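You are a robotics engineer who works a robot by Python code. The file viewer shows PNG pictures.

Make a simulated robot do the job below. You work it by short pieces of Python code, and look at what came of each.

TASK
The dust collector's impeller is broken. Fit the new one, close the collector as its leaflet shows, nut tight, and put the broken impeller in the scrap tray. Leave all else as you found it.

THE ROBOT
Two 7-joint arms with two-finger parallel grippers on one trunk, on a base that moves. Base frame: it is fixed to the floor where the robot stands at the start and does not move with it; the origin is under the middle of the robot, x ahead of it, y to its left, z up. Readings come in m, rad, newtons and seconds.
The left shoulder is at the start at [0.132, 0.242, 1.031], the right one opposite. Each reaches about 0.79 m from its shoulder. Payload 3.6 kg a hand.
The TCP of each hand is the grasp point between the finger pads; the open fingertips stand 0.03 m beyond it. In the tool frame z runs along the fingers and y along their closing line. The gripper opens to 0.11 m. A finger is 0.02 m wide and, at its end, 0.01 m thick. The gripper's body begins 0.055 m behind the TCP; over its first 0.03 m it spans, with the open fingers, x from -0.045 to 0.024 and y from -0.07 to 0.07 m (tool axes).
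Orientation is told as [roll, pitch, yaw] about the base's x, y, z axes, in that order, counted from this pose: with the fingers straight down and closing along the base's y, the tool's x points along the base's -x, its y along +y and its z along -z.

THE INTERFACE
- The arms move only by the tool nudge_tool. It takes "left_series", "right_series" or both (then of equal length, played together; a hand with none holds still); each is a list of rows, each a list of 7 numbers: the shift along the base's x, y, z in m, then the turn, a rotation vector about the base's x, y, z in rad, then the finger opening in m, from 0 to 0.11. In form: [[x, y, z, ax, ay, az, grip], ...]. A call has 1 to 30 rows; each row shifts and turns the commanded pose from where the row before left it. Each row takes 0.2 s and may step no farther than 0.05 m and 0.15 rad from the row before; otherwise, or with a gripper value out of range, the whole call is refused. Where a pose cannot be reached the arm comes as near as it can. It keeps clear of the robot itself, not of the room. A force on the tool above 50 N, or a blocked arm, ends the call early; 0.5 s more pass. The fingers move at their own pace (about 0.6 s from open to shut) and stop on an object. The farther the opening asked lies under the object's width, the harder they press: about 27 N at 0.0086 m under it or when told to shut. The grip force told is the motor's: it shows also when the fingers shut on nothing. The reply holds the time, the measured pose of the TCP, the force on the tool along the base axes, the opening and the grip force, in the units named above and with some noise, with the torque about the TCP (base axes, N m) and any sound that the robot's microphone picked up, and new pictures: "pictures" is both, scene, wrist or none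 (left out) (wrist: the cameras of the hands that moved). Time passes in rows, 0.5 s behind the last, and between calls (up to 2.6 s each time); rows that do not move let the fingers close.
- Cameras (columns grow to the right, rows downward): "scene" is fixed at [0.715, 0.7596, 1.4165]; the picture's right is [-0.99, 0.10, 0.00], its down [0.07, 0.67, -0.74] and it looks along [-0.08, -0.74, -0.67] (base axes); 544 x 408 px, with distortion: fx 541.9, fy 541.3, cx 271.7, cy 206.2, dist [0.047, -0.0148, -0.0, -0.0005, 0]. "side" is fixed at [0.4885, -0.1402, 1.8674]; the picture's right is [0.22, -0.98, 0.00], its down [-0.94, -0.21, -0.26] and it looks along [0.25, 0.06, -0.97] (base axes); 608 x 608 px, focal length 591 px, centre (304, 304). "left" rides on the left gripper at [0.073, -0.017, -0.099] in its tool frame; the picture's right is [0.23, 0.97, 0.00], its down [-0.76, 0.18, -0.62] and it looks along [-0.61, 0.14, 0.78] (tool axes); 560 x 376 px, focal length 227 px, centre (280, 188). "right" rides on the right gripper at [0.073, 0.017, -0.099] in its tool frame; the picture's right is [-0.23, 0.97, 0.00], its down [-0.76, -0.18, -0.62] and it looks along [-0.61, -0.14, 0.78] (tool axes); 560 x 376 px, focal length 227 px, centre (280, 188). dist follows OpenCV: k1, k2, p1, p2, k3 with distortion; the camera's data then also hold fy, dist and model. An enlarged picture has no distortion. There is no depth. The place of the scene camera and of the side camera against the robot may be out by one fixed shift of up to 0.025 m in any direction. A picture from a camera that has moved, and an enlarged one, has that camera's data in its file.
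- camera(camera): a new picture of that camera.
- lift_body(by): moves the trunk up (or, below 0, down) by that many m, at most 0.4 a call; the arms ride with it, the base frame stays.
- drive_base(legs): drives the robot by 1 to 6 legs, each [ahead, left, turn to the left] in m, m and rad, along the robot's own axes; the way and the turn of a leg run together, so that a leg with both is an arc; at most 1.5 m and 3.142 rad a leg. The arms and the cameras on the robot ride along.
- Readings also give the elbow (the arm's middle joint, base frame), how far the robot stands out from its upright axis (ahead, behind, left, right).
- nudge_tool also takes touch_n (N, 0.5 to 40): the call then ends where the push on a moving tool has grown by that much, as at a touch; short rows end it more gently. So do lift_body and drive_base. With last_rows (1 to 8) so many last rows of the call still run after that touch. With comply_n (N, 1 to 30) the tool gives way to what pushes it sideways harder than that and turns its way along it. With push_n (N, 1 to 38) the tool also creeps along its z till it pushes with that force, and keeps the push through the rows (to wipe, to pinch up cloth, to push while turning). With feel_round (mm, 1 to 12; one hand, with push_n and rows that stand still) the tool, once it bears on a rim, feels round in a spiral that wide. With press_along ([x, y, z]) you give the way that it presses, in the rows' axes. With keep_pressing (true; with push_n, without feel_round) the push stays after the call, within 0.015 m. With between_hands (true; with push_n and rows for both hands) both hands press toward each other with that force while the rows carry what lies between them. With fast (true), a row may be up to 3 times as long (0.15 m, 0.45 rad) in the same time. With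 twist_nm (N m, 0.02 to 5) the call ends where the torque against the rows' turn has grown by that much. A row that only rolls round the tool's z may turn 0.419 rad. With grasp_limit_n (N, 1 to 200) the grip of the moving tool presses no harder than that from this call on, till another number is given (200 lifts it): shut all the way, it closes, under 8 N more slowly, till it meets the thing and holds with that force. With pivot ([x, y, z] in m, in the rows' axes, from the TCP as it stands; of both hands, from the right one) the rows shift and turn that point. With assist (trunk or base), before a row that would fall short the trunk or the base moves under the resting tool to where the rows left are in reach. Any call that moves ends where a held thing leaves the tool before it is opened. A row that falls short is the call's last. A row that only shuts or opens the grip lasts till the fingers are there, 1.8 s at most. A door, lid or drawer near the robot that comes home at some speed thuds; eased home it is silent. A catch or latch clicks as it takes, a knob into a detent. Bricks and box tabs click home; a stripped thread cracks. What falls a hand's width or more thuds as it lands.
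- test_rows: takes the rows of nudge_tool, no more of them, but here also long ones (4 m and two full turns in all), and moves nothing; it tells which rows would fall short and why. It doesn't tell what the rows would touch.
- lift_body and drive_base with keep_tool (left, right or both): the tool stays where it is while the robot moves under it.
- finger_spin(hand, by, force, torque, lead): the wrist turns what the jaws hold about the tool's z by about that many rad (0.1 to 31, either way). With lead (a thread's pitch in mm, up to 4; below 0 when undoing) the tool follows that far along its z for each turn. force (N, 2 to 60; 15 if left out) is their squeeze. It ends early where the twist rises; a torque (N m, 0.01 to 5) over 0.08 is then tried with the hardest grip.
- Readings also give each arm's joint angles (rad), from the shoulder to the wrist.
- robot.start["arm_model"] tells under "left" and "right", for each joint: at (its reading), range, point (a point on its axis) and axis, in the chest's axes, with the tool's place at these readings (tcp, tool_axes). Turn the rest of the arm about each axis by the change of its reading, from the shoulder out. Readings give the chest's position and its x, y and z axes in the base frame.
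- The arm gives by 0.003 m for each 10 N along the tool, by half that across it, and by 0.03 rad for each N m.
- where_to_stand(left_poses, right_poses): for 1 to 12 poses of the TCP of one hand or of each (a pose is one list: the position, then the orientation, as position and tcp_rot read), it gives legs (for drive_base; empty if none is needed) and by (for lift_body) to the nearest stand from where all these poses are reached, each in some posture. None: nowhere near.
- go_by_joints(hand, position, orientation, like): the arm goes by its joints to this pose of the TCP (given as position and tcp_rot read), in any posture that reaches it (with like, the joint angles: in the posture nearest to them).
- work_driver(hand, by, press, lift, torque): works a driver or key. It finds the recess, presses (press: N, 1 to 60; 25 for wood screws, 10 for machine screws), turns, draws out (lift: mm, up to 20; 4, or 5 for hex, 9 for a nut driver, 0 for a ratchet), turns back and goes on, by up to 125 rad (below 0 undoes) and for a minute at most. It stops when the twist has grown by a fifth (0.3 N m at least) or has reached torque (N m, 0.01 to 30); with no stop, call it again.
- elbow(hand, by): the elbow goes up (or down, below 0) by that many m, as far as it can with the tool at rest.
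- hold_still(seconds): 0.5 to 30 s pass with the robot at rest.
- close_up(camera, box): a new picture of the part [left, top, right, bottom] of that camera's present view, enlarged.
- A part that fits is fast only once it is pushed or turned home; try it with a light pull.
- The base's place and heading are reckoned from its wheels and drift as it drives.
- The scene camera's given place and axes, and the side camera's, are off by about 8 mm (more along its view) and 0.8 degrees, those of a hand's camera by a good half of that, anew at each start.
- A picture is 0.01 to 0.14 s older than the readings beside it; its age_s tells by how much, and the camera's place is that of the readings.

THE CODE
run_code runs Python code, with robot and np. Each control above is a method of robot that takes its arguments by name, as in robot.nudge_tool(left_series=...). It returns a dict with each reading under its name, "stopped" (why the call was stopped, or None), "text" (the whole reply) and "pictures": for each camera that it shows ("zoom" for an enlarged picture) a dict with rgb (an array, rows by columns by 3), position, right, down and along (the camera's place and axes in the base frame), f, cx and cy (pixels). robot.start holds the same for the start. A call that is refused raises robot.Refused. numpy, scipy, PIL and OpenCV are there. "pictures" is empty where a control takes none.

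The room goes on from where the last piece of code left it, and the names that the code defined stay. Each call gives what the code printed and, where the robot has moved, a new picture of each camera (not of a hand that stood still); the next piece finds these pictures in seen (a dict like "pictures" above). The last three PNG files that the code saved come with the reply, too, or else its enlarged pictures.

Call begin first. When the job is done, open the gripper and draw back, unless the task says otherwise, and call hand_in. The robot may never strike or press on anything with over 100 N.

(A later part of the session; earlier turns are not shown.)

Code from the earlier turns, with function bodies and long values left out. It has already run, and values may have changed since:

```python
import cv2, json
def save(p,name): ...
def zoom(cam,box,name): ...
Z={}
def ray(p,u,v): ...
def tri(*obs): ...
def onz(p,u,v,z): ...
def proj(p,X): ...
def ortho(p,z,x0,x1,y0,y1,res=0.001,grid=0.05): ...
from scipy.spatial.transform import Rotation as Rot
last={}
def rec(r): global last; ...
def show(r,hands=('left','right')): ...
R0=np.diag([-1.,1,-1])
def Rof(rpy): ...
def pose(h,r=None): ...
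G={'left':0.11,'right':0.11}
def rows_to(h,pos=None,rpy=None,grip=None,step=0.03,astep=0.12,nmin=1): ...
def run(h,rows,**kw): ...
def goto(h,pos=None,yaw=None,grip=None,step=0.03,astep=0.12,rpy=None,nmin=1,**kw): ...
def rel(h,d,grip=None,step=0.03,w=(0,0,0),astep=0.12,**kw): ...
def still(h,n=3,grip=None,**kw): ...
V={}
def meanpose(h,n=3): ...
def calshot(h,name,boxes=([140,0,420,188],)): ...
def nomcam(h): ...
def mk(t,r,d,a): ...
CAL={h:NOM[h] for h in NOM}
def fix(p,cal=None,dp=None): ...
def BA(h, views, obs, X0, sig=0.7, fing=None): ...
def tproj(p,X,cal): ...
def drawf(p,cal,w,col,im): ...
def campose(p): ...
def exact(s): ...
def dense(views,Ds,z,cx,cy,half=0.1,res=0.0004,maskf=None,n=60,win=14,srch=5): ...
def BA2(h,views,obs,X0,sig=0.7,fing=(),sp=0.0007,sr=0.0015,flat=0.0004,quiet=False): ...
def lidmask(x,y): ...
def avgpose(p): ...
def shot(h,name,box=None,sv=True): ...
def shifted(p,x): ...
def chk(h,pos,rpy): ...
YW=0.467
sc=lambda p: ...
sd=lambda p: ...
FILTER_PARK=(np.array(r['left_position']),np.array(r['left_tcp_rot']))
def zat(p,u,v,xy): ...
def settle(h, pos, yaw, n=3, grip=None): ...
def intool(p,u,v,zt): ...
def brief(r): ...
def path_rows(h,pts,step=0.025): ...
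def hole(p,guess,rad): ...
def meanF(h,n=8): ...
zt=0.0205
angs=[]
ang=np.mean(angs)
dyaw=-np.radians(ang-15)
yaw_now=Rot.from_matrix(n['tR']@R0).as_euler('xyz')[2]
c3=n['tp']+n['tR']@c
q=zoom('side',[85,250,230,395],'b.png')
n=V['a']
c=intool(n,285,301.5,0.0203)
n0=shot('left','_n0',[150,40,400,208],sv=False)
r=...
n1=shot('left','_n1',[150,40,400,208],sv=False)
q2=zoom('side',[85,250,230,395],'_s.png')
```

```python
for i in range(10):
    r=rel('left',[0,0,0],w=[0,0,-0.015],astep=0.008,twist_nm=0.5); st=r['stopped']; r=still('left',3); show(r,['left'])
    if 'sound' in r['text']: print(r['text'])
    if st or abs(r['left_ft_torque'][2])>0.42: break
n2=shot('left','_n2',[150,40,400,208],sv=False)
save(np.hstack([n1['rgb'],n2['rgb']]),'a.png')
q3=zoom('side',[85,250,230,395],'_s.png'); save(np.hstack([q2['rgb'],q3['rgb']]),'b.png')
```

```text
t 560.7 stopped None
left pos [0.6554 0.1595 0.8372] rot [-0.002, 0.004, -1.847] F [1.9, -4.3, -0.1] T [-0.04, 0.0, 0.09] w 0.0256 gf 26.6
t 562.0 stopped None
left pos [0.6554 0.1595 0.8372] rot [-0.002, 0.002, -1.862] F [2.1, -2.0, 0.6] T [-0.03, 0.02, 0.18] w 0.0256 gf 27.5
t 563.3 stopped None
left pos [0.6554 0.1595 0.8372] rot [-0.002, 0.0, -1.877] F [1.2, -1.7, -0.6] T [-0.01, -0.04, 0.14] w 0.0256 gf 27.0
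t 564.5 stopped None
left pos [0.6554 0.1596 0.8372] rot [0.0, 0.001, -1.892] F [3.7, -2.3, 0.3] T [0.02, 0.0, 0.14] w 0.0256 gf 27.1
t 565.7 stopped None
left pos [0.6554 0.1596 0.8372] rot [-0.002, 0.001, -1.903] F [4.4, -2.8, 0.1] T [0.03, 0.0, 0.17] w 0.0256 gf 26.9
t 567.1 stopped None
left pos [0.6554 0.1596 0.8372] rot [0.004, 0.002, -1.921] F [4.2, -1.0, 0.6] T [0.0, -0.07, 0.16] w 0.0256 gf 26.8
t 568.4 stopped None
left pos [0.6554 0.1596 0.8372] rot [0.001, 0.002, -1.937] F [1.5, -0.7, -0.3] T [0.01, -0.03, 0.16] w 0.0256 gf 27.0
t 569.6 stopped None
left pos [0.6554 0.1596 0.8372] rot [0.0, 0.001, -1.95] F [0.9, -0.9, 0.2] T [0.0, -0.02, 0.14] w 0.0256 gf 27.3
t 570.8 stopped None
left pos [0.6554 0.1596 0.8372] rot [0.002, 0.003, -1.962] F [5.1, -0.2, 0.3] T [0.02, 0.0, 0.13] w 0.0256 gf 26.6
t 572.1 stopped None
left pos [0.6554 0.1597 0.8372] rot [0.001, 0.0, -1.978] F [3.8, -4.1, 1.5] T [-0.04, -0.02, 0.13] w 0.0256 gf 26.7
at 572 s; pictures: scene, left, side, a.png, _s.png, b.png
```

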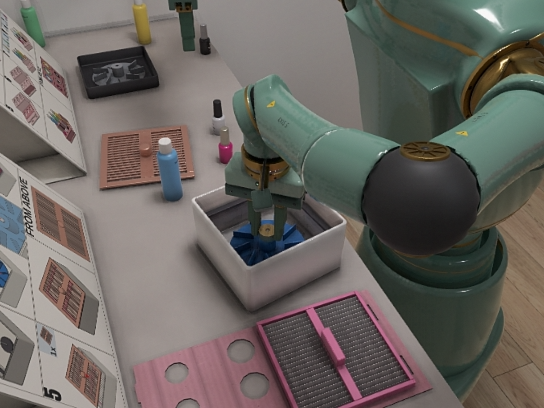

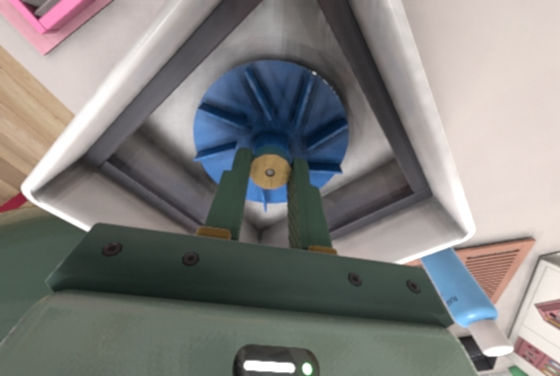

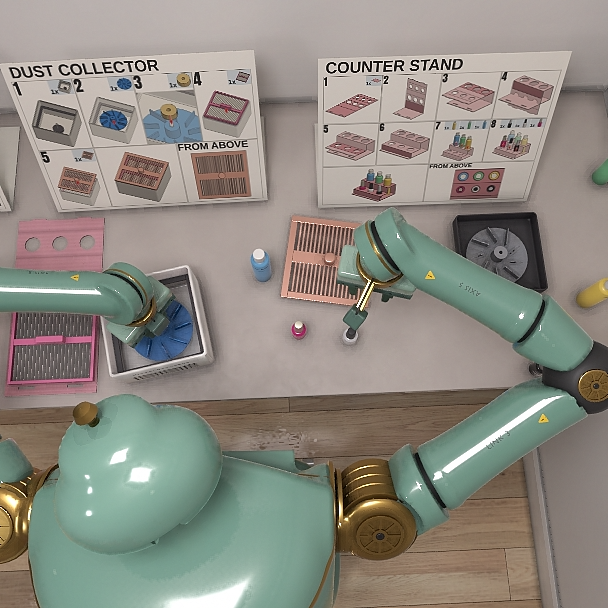

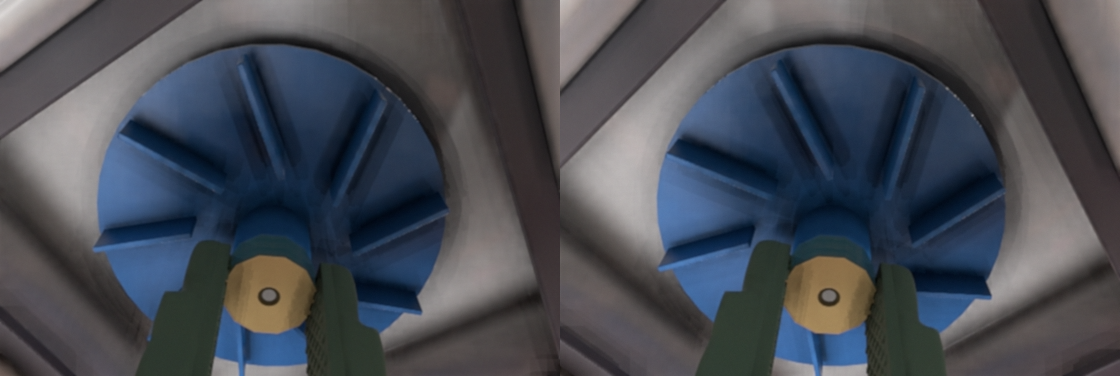

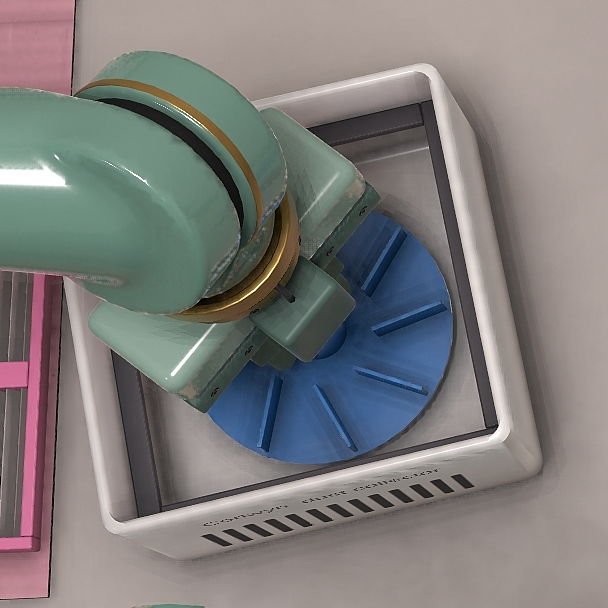

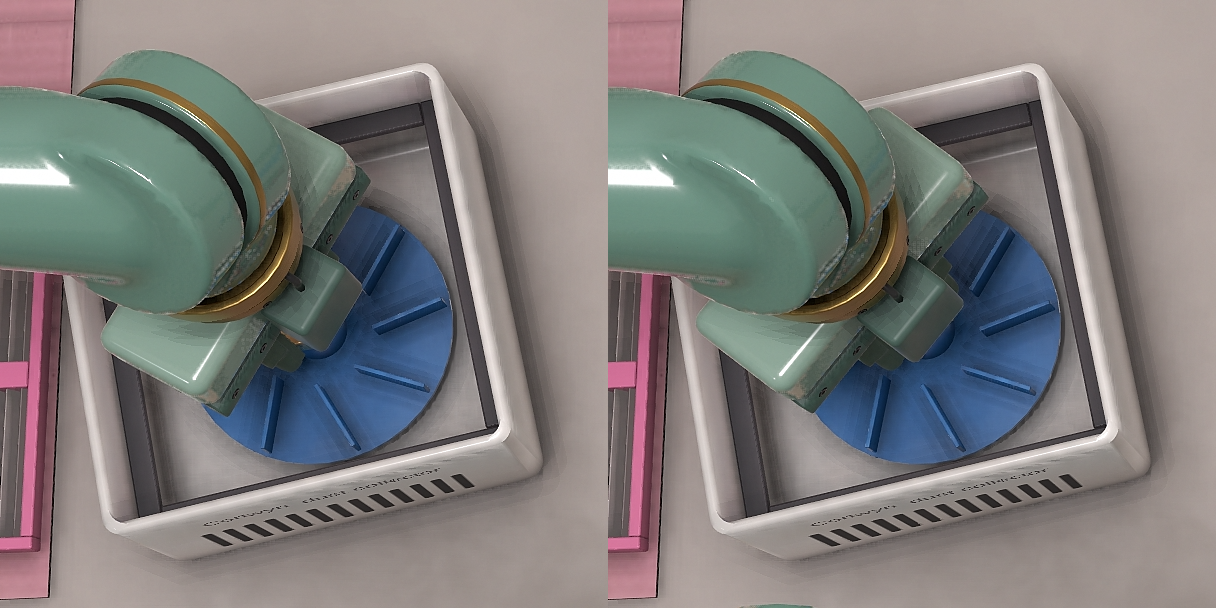

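```python
for i in range(5):
    r=rel('left',[0,0,0],w=[0,0,-0.12],astep=0.03,twist_nm=0.45); st=r['stopped']; show(r,['left'])
    t=r['text']; print(t[t.find('chest axes'):].split('\n',1)[1:] )
    if st or abs(r['left_ft_torque'][2])>0.42: break
n3=shot('left','_n3',[150,40,400,208],sv=False)
save(np.hstack([n2['rgb'],n3['rgb']]),'a.png')
q4=zoom('side',[85,250,230,395],'_s.png'); save(np.hstack([q3['rgb'],q4['rgb']]),'b.png')
```

```text
t 573.2 stopped None
left pos [0.6553 0.1597 0.8372] rot [0.002, 0.002, -2.09] F [3.4, -0.8, -0.5] T [0.02, -0.08, 0.35] w 0.0256 gf 27.2
[]
t 574.2 stopped None
left pos [0.6545 0.1594 0.836 ] rot [0.005, 0.003, -2.217] F [3.7, -2.4, -0.3] T [-0.05, -0.05, 0.33] w 0.0256 gf 27.2
[]
t 575.4 stopped None
left pos [0.6543 0.1594 0.836 ] rot [0.003, 0.005, -2.335] F [1.8, 0.0, 0.4] T [-0.05, 0.0, 0.33] w 0.0256 gf 27.1
[]
t 576.4 stopped None
left pos [0.6542 0.1594 0.836 ] rot [0.004, 0.005, -2.452] F [2.9, -1.1, 0.1] T [-0.01, -0.13, 0.4] w 0.0256 gf 27.4
[]
t 577.4 stopped None
left pos [0.6542 0.1594 0.836 ] rot [0.004, 0.005, -2.569] F [1.8, -1.4, 0.4] T [0.02, -0.04, 0.4] w 0.0256 gf 27.5
[]
at 577 s; pictures: scene, left, side, a.png, _s.png, b.png
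```

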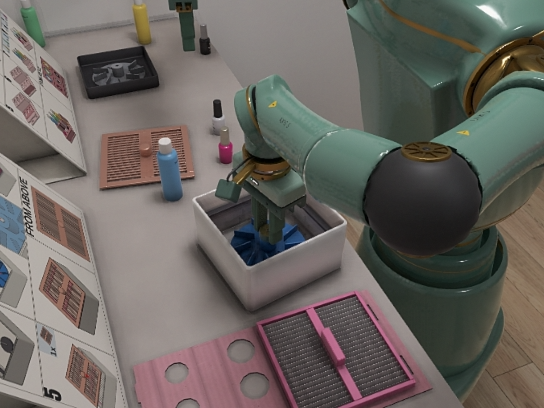

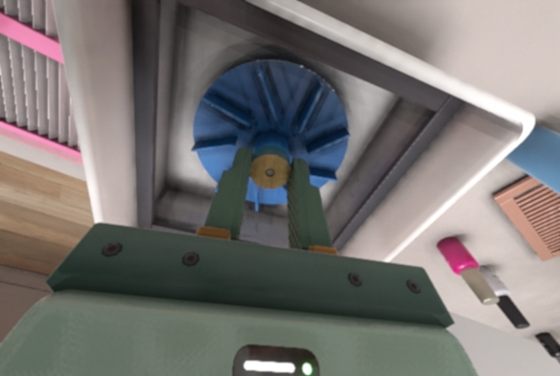

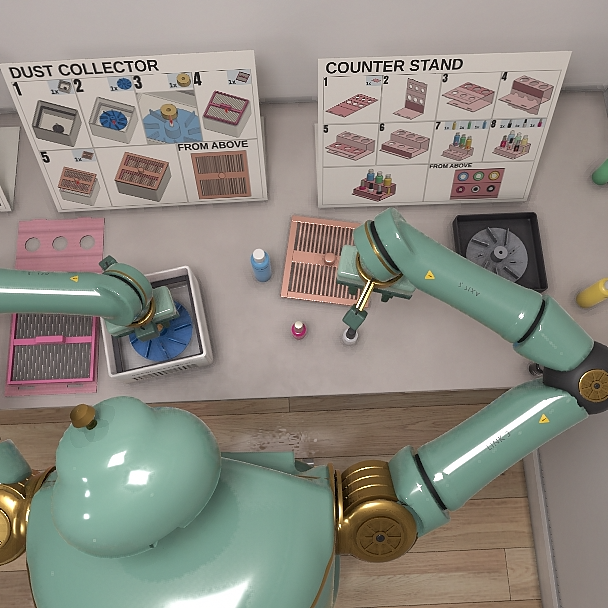

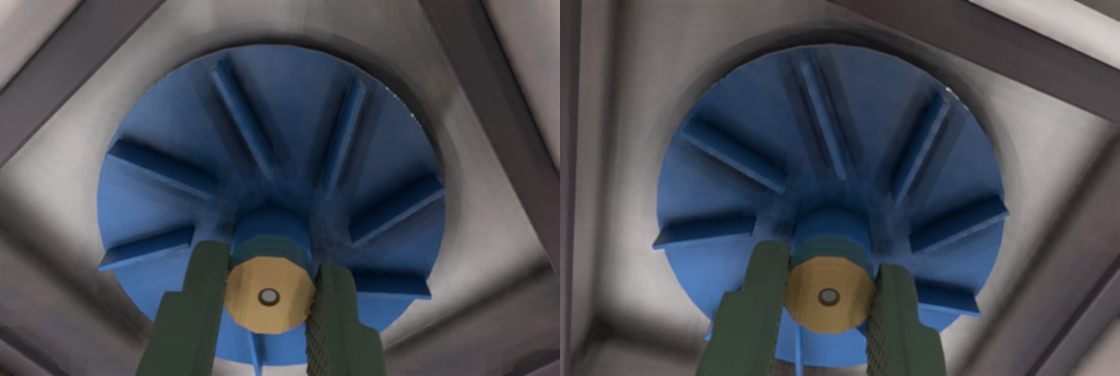

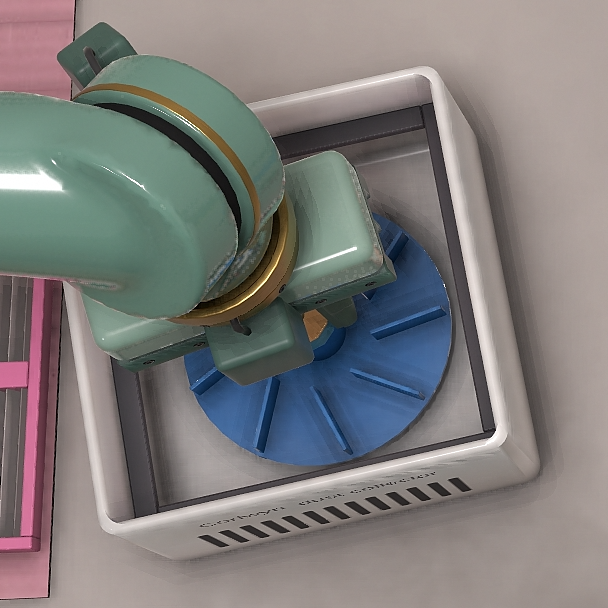

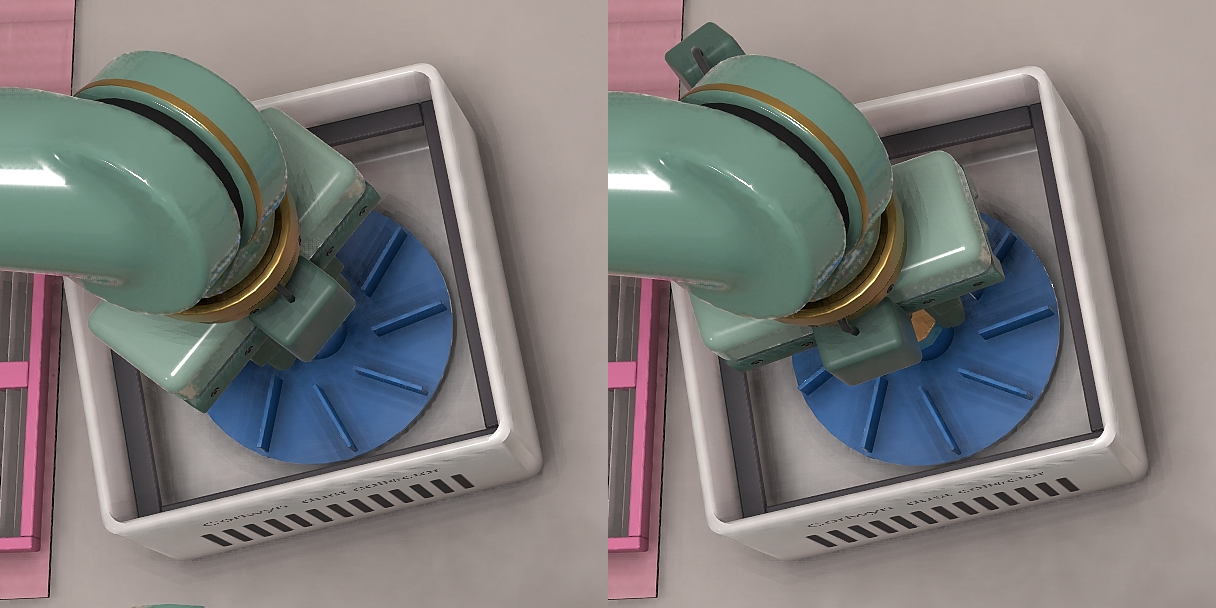

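```python
def toolortho(p,zt,half=0.02,res=0.0001):
    t,Rc=CAL[p['hand']]
    q=dict(p); q['position']=t; q['right'],q['down'],q['along']=Rc.T
    return ortho(q,zt,-half,half,-half,half,res,0)
ims=[np.clip(toolortho(V[k],0.0205)*1.5,0,255).astype(np.uint8) for k in('_n0','_n1','_n2','_n3')]
save(np.hstack(ims),'a.png')
n=shot('left','c',[220,120,320,187],sv=False)
save(np.hstack([V['nut_grip0']['rgb'],n['rgb']]),'b.png')
```

```text
at 577 s; pictures: a.png, b.png
```

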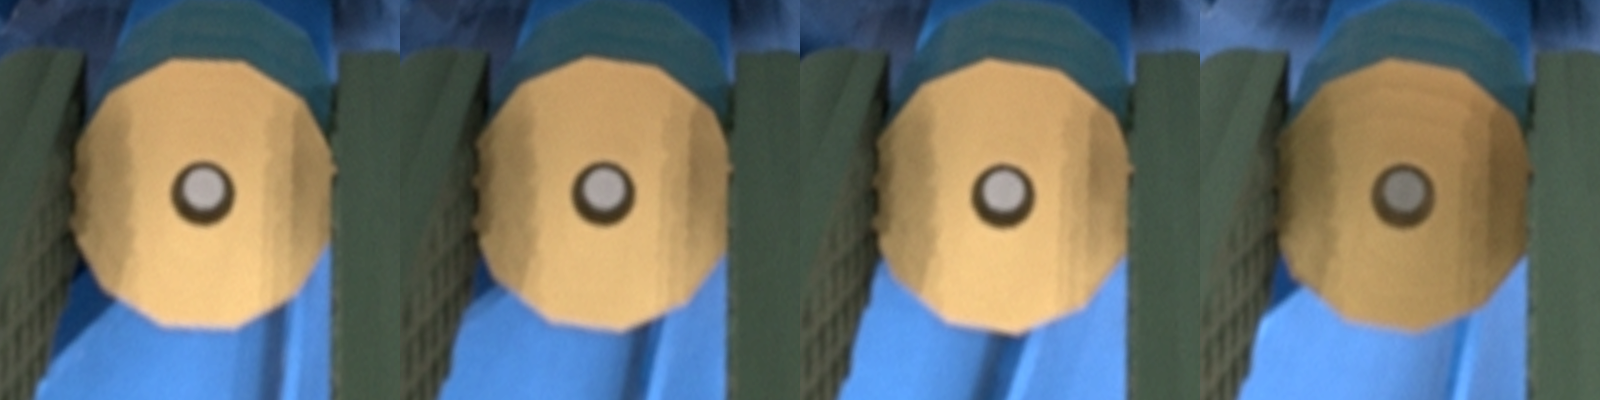

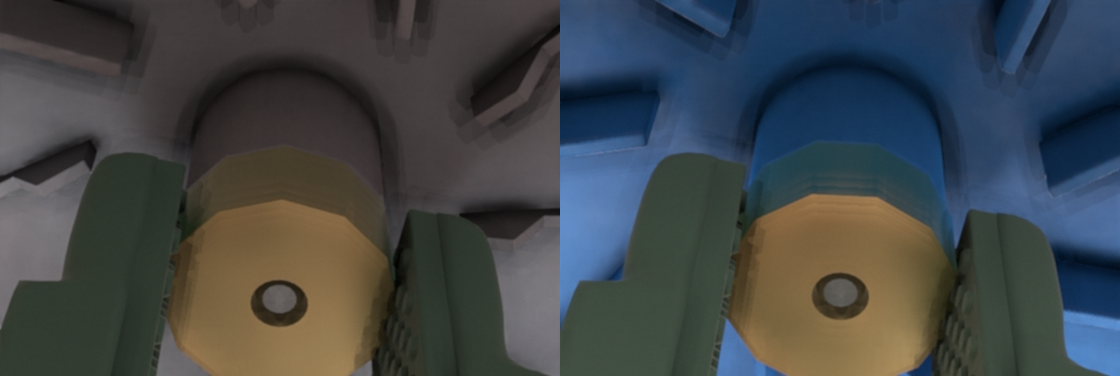

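```python
n4=shot('left','_n4',[220,130,320,210],sv=False)
r=rel('left',[0,0,0],w=[0,0,-0.13],astep=0.03,twist_nm=0.6); show(r,['left'])
n5=shot('left','_n5',[220,130,320,210],sv=False)
r=rel('left',[0,0,0],w=[0,0,-0.13],astep=0.03,twist_nm=0.6); show(r,['left'])
n6=shot('left','_n6',[220,130,320,210],sv=False)
ims=[np.clip(toolortho(V[k],0.0205)*1.5,0,255).astype(np.uint8) for k in('_n4','_n5','_n6')]
ims2=[np.clip(ortho(V[k],0.816,0.635,0.675,0.14,0.18,0.0001,0)*1.5,0,255).astype(np.uint8)[:400,:400] for k in('_n4','_n5','_n6')]
save(np.vstack([np.hstack(ims),np.hstack(ims2)]),'a.png')
```

```text
t 578.6 stopped None
left pos [0.6542 0.1594 0.836 ] rot [0.002, 0.003, -2.706] F [1.7, -1.1, 0.7] T [-0.06, -0.02, 0.44] w 0.0257 gf 27.0
t 579.8 stopped None
left pos [0.6543 0.1594 0.836 ] rot [0.002, 0.004, -2.83] F [1.6, -1.7, -0.8] T [0.07, -0.03, 0.46] w 0.0257 gf 26.8
at 580 s; pictures: scene, left, side, a.png
```

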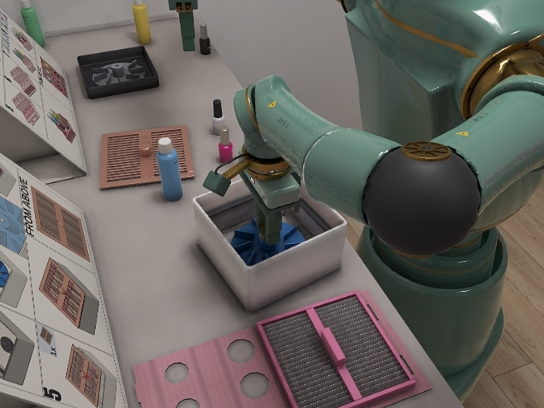

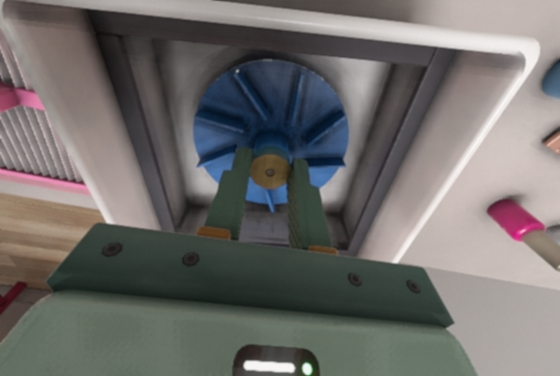

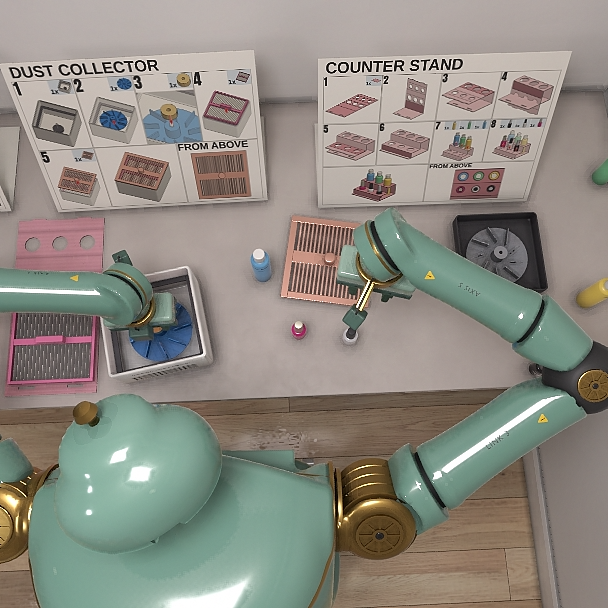

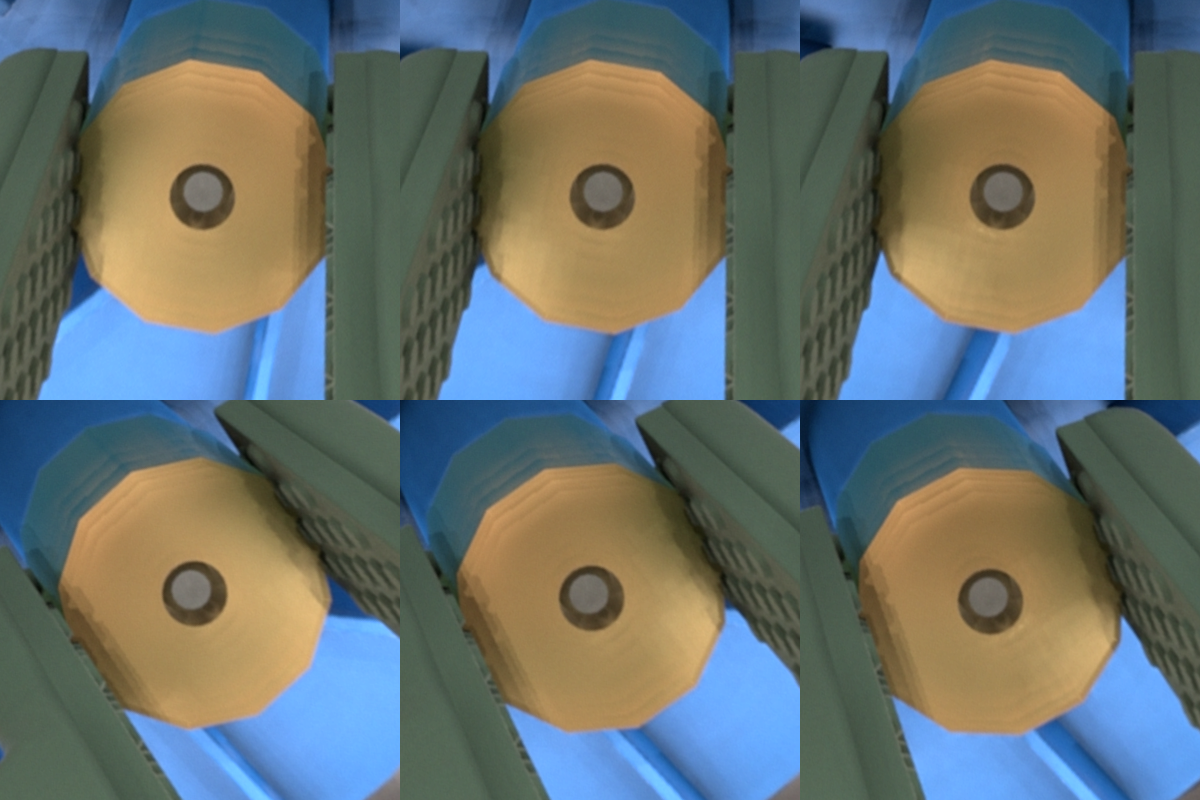

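```python
print(last['text'])
r=still('left',5); show(r,['left'])
r=still('left',1,grip=0.042); r=still('left',3); show(r,['left'])
n7=shot('left','_n7',[220,130,320,210],sv=False)
r=rec(robot.hold_still(seconds=5))
n8=shot('left','_n8',[220,130,320,210],sv=False)
save(np.hstack([np.clip(toolortho(V[k],0.0205)*1.5,0,255).astype(np.uint8) for k in('_n6','_n7','_n8')]),'a.png')
r=rel('left',[0,0,0.10],step=0.015)
r=goto('left',[0.657,0.17,0.95],yaw=YW-np.pi/2)
r=still('left',2); h1=shot('left','h1',[120,0,440,215],sv=False)
s1=zoom('scene',[235,200,300,255],'_s.png')
r=goto('left',[0.657,0.16,0.97],yaw=YW-0.4)
r=still('left',2); h2=shot('left','h2',[120,0,440,215],sv=False)
save(np.hstack([h1['rgb'],h2['rgb']]),'b.png')
```

```text
t: 579.8
left_position: [0.6543, 0.1594, 0.836]
left_tcp_rot: [0.002, 0.004, -2.83]
left_force: [1.6, -1.7, -0.8]
left_ft_torque: [0.07, -0.03, 0.46]
left_grip_width: 0.0257
left_finger_force: 26.8
left_joint angles: [-0.993, 2.536, 1.246, 2.197, 2.105, -1.552, -1.066]
left_elbow: [0.5507, 0.4212, 1.1004]
right_position: [0.7617, -0.1992, 0.9792]
right_tcp_rot: [-0.001, 0.001, -0.001]
right_force: [-0.6, 0.7, 0.3]
right_ft_torque: [0.04, 0.02, 0.0]
right_grip_width: 0.0405
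right_finger_force: 0.0
right_joint angles: [2.468, 1.025, -1.805, 2.108, -1.854, 2.032, -2.517]
right_elbow: [0.661, -0.4679, 1.1367]
left joints allow a turn about the tool's z of: [1.92, -4.014]
trunk travel left (down, up): [-0.159, 0.605]
robot x, y, heading: [0.264, -0.056, 0.239]
stands out: [0.53, 0.312, 0.465, 0.562]
chest position: [0.3711, -0.0305, 1.044]
chest axes: [[0.9253, 0.2249, -0.3053], [-0.2361, 0.9717, 0.0002], [0.2967, 0.0719, 0.9522]]
t 580.8 stopped None
left pos [0.6543 0.1594 0.836 ] rot [0.004, 0.005, -2.84] F [0.7, -0.9, 0.3] T [0.02, -0.04, 0.15] w 0.0257 gf 27.5
t 582.1 stopped None
left pos [0.655  0.1601 0.8372] rot [0.002, 0.002, -2.849] F [-1.2, 0.9, 0.1] T [0.0, -0.03, 0.02] w 0.0424 gf 0.0
at 597 s; pictures: scene, left, side, a.png, _s.png, b.png
```

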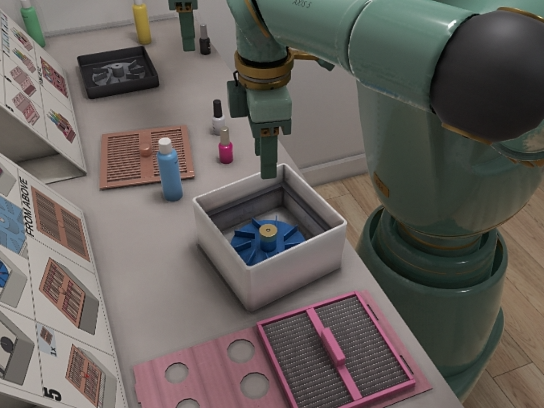

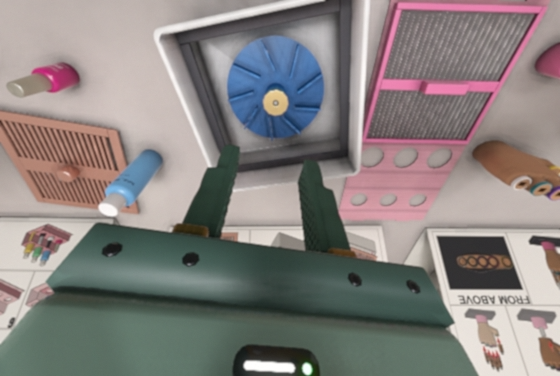

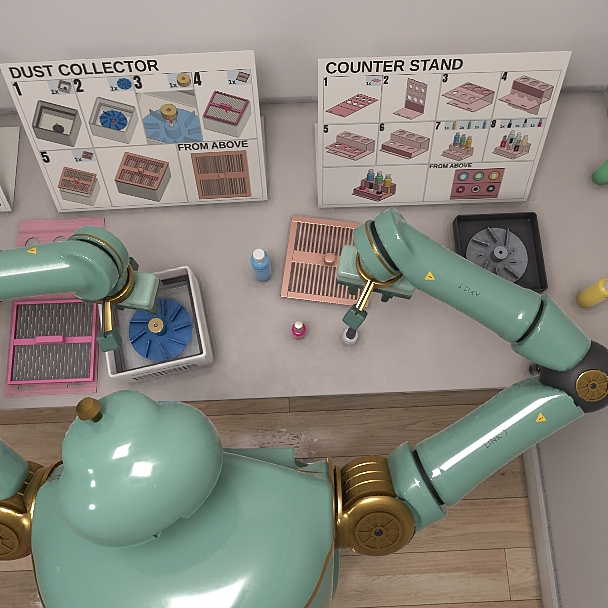

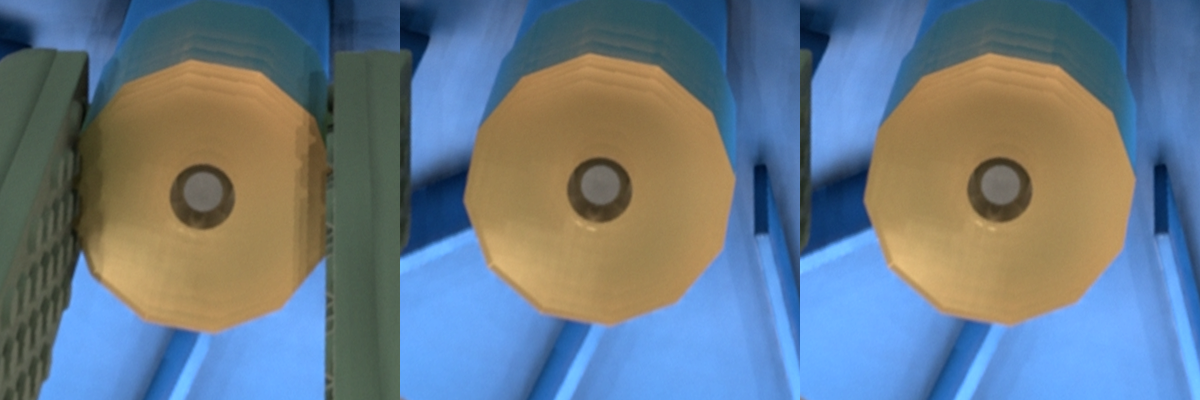

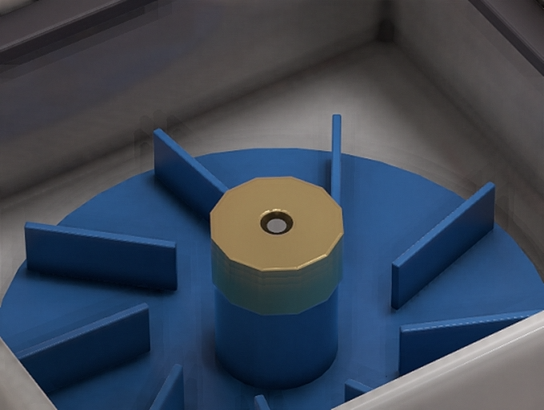

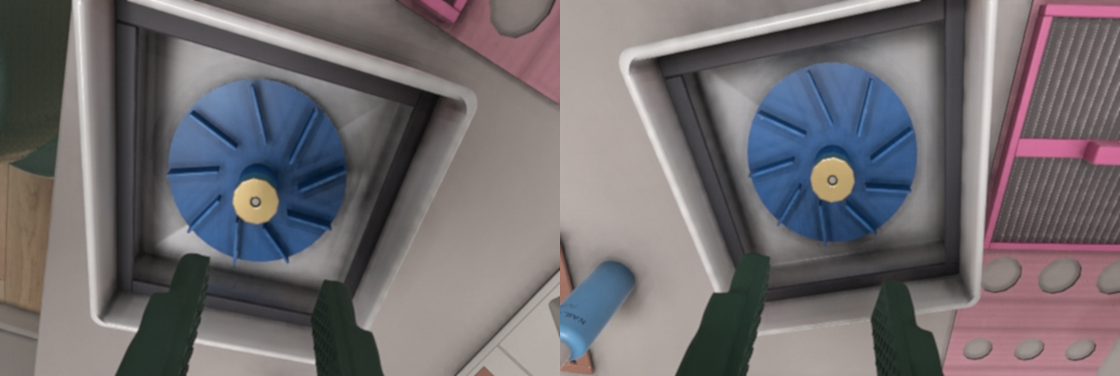

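```python
fp,fr=FILTER_PARK
r=goto('left',[fp[0],fp[1],0.95],yaw=fr[2],grip=0.03)
r=goto('left',[fp[0],fp[1],0.85],yaw=fr[2],step=0.015)
s3=zoom('side',[95,260,215,380],'_s.png')
def reg(pA,pB,z,c,maskf,half=0.11,res=0.0003):
    A=ortho(pA,z,c[0]-half,c[0]+half,c[1]-half,c[1]+half,res,0); B=ortho(pB,z,c[0]-half,c[0]+half,c[1]-half,c[1]+half,res,0)
    ii,jj=np.mgrid[:A.shape[0],:A.shape[1]]
    m=maskf(half-ii*res,half-jj*res)&(A.sum(2)>0)&(B.sum(2)>0)
    m=cv2.erode(m.astype(np.uint8),np.ones((3,3),np.uint8))
    g=lambda I:cv2.GaussianBlur(cv2.cvtColor(I,cv2.COLOR_RGB2GRAY).astype(np.float32),(0,0),2)
    W=np.eye(2,3,dtype=np.float32)
    cc,W=cv2.findTransformECC(g(A),g(B),W,cv2.MOTION_EUCLIDEAN,(3,200,1e-6),m,1)
    c0=np.array([half/res,half/res,1]); d=W@c0-c0[:2]
    return cc,np.array([-d[1]*res,-d[0]*res]),-np.arctan2(W[1,0],W[0,0]),A,B
def ring(a,b,yaw):
    def f(x,y):
        u=x*np.cos(yaw)+y*np.sin(yaw); v=-x*np.sin(yaw)+y*np.cos(yaw); m=np.maximum(abs(u),abs(v)); return (m>a)&(m<b)
    return f
cc,dxy,dyaw,A,B=reg(sd(Z['in_side']),sd(s3),0.857,[0.6582,0.158],ring(0.068,0.092,YW))
print(cc,dxy,dyaw)
print('nut',tri((V['h1'],255.5,202),(V['h2'],272,180)))
save(np.hstack([A,B]),'a.png')
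```

```text
0.9919054844094092 [-0.0032  0.0024] -0.0076360404
nut (array([0.6557, 0.1604, 0.8141]), [0.0002, 0.0002])
at 602 s; pictures: scene, left, side, _s.png, a.png
```

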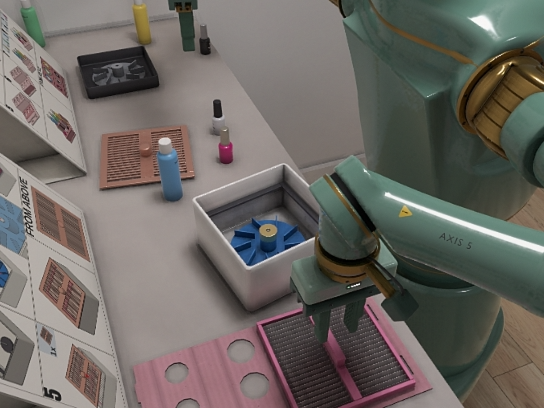

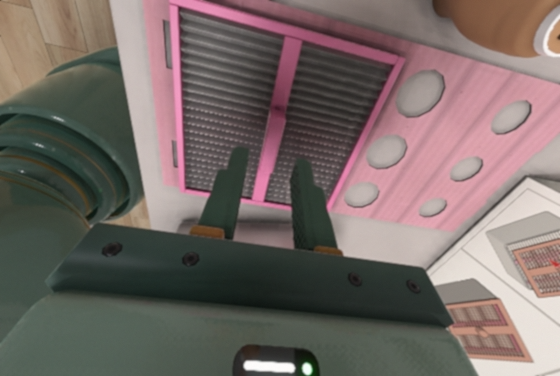

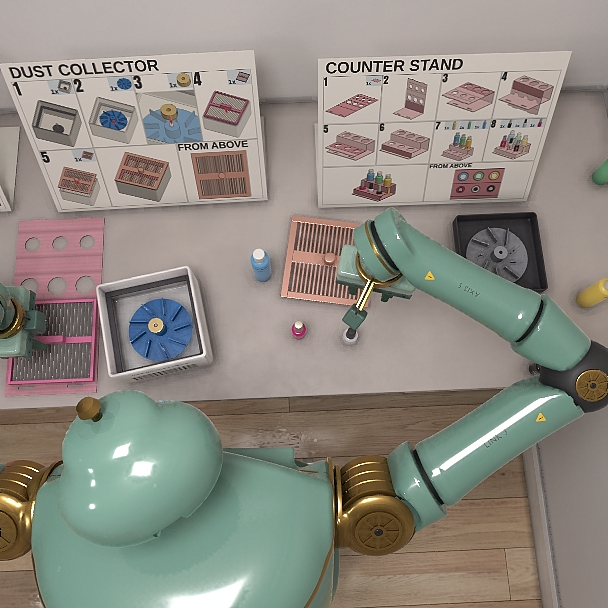

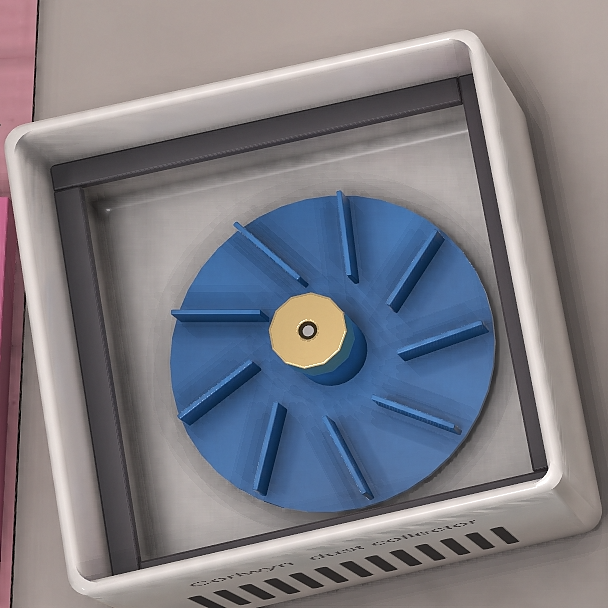

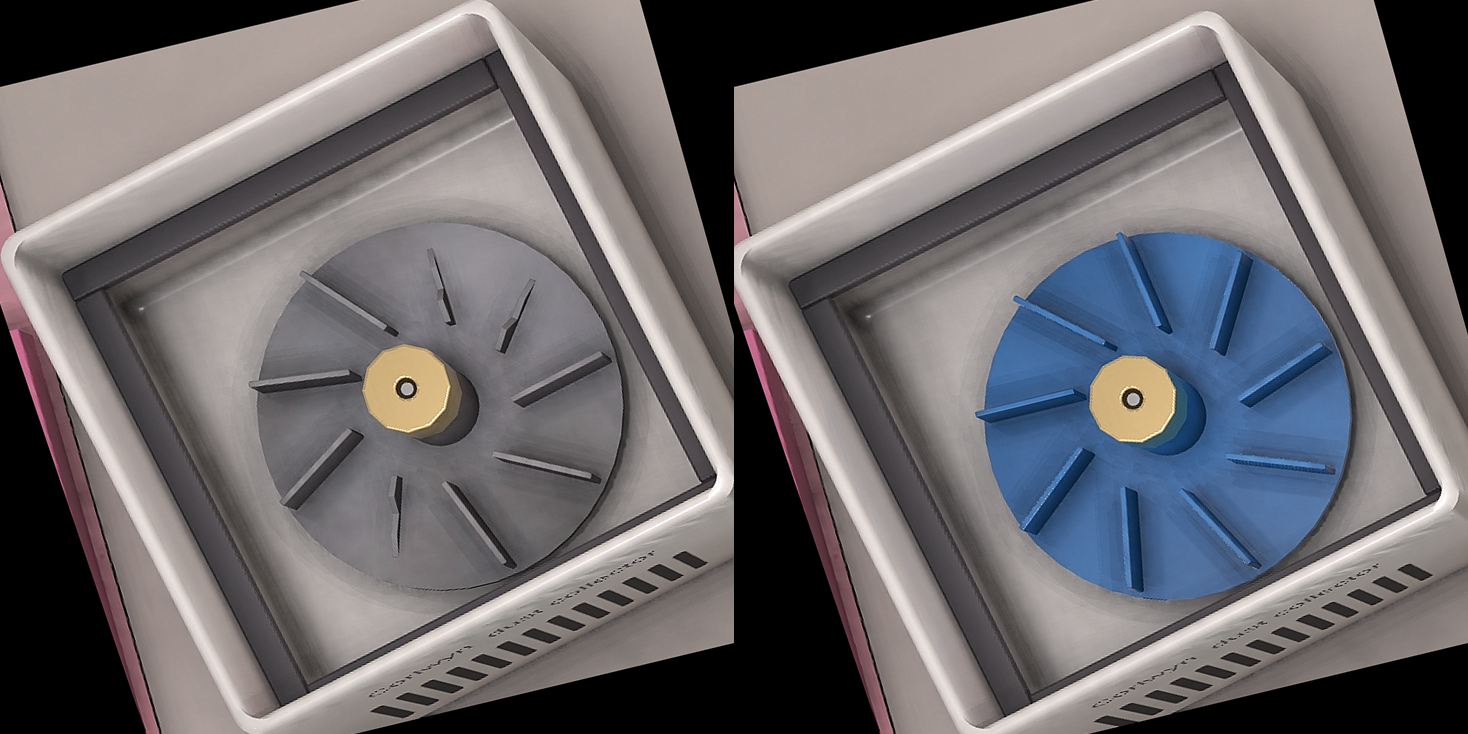

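```python
settle('left',[fp[0],fp[1],0.835],fr[2])
r=rel('left',[0,0,-0.025],step=0.004,touch_n=3); r=still('left',2); show(r,['left'])
r=still('left',1,grip=0.0,grasp_limit_n=25); r=still('left',3); show(r,['left'])
r=rel('left',[0,0,0.02],step=0.004); r=rel('left',[0,0,0.11],step=0.015); r=still('left',2); show(r,['left'])
f1=shot('left','filter_held',[60,0,500,295],sv=False)
def rot_ortho(p,z,c,yaw,half=0.1,res=0.00025):
    q=dict(p); Rz=Rot.from_rotvec([0,0,-yaw]).as_matrix()
    q['position']=Rz@(np.array(p['position'])-np.array([c[0],c[1],0]))
    for k in('right','down','along'): q[k]=Rz@np.array(p[k])
    return ortho(q,z,-half,half,-half,half,res,0)
def grid(im,vals,half=0.1,res=0.00025,col=(0,255,0)):
    im=im.copy()
    for v in vals:
        for s in(-1,1):
            k=int(round((half+s*v)/res))
            im[k,::4]=col; im[::4,k]=col
    return im
HC=np.array([0.6553,0.1604]); HY=0.458
A=grid(rot_ortho(V['h1'],0.857,HC,HY),[0.0835]); B=grid(rot_ortho(V['h2'],0.857,HC,HY),[0.0835])
save(np.hstack([A,B]),'a.png')
def tool_as_world(p):
    q=dict(p); t,Rc=CAL[p['hand']]; q['position']=R0@t; q['right'],q['down'],q['along']=(R0@Rc).T; return q
A=grid(rot_ortho(tool_as_world(V['filter_in']),-0.033,[0,0],0),[0.077]); B=grid(rot_ortho(tool_as_world(f1),-0.033,[0,0],0),[0.077])
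save(np.hstack([A,B]),'b.png')
```

```text
settled [0.588  0.3534 0.8358] [ 0.0011  0.0006 -1.3016]
t 608.1 stopped None
left pos [0.5882 0.352  0.8103] rot [0.001, -0.001, -1.302] F [-0.1, -0.3, -0.2] T [-0.03, 0.0, 0.02] w 0.0304 gf 0.1
t 609.4 stopped None
left pos [0.5887 0.3521 0.8105] rot [-0.001, -0.001, -1.302] F [-0.6, 0.3, 0.1] T [0.0, -0.04, 0.03] w 0.011 gf 27.0
t 613.4 stopped None
left pos [0.588  0.3524 0.9405] rot [-0.001, -0.001, -1.302] F [0.7, 0.6, 0.0] T [0.01, 0.0, -0.02] w 0.011 gf 26.7
at 613 s; pictures: scene, left, side, a.png, b.png
```

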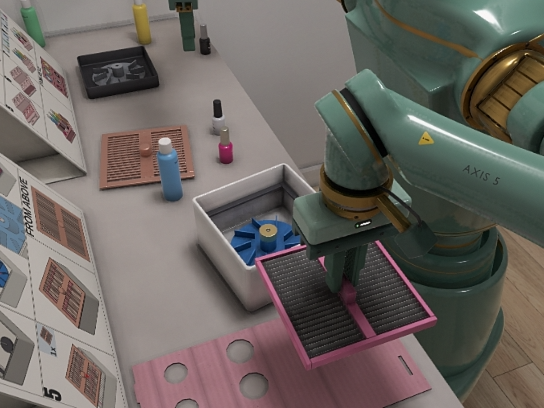

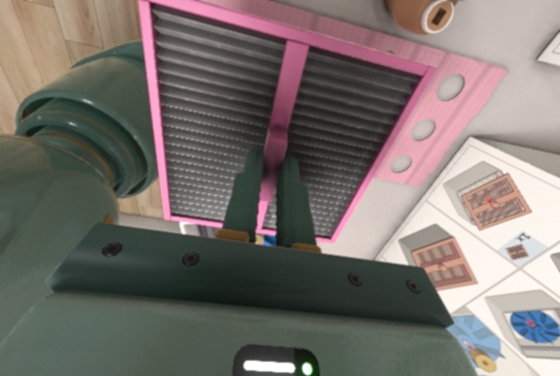

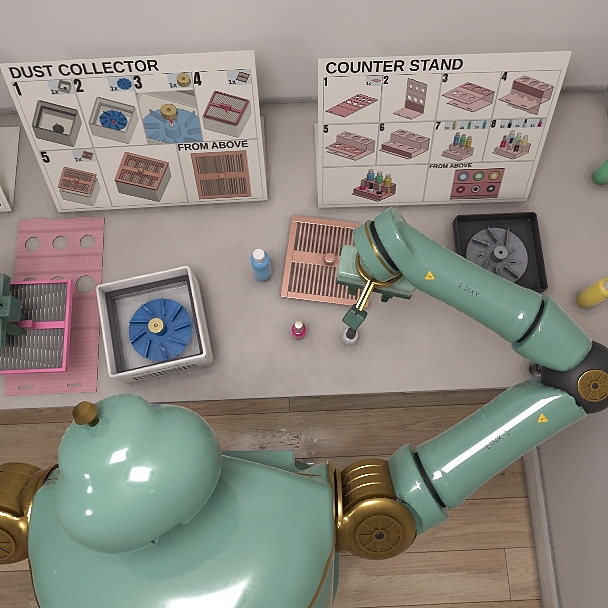

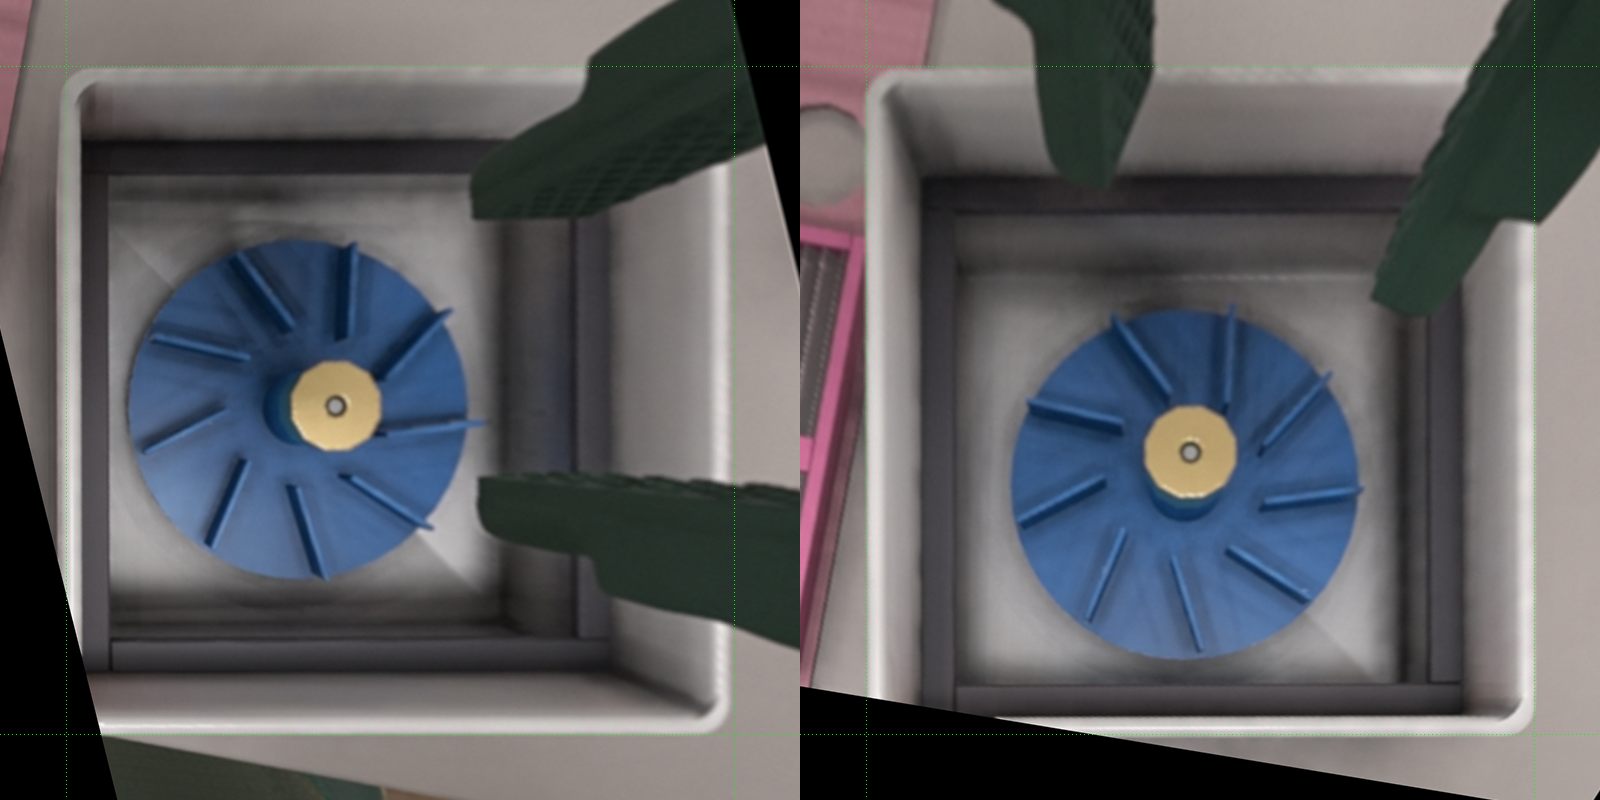

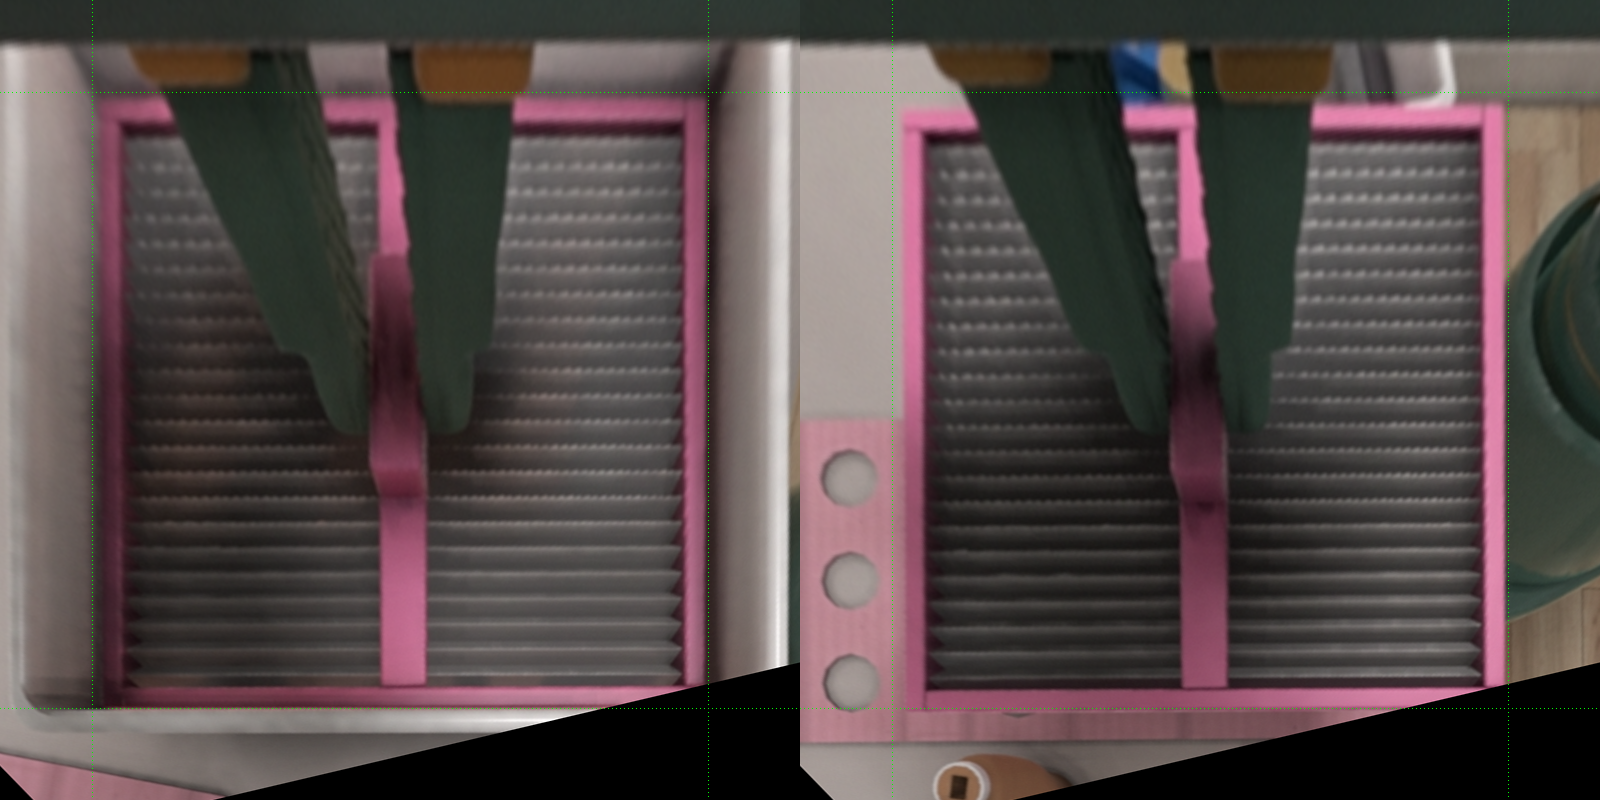

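```python
T=HC+np.array([0.0006,-0.0004]); TY=HY-np.pi/2-0.006
r=goto('left',[*T,0.94],yaw=TY,step=0.015,astep=0.05)
r=goto('left',[*T,0.912],yaw=TY,step=0.008)
settle('left',[*T,0.912],TY)
q=zoom('scene',[175,150,365,320],'a.png')
for i in range(6):
    r=rel('left',[0,0,-0.008],step=0.0015,touch_n=3); F=meanF('left',4)
    if r['stopped']: break
    r=rel('left',[F[0]*0.0002,F[1]*0.0002,0])
q=zoom('scene',[175,150,365,320],'b.png')
```

```text
settled [0.656  0.1602 0.9121] [ 0.0015 -0.0014 -1.1217]
left mean F [0.05, 0.08, -0.9] pos [0.655, 0.1584, 0.9033] T [0.0, 0.01, -0.01]
left mean F [0.23, 0.16, -0.66] pos [0.6546, 0.1599, 0.8963] T [0.05, -0.01, -0.02]
left mean F [0.03, -0.17, -0.88] pos [0.6535, 0.1609, 0.8893] T [0.0, 0.01, 0.0]
left mean F [0.17, 0.11, -0.81] pos [0.6552, 0.1595, 0.88] T [0.03, -0.01, 0.05]
STOPPED: stopped in row 5 (left hand): the force on the tool changed by as much as was asked; the commanded pose now lies on the row's line, as far along as the tool got
left mean F [0.06, 0.48, -0.7] pos [0.6547, 0.1596, 0.876] T [-0.02, 0.03, -0.01]
at 634 s; pictures: scene, left, side, a.png, b.png
```

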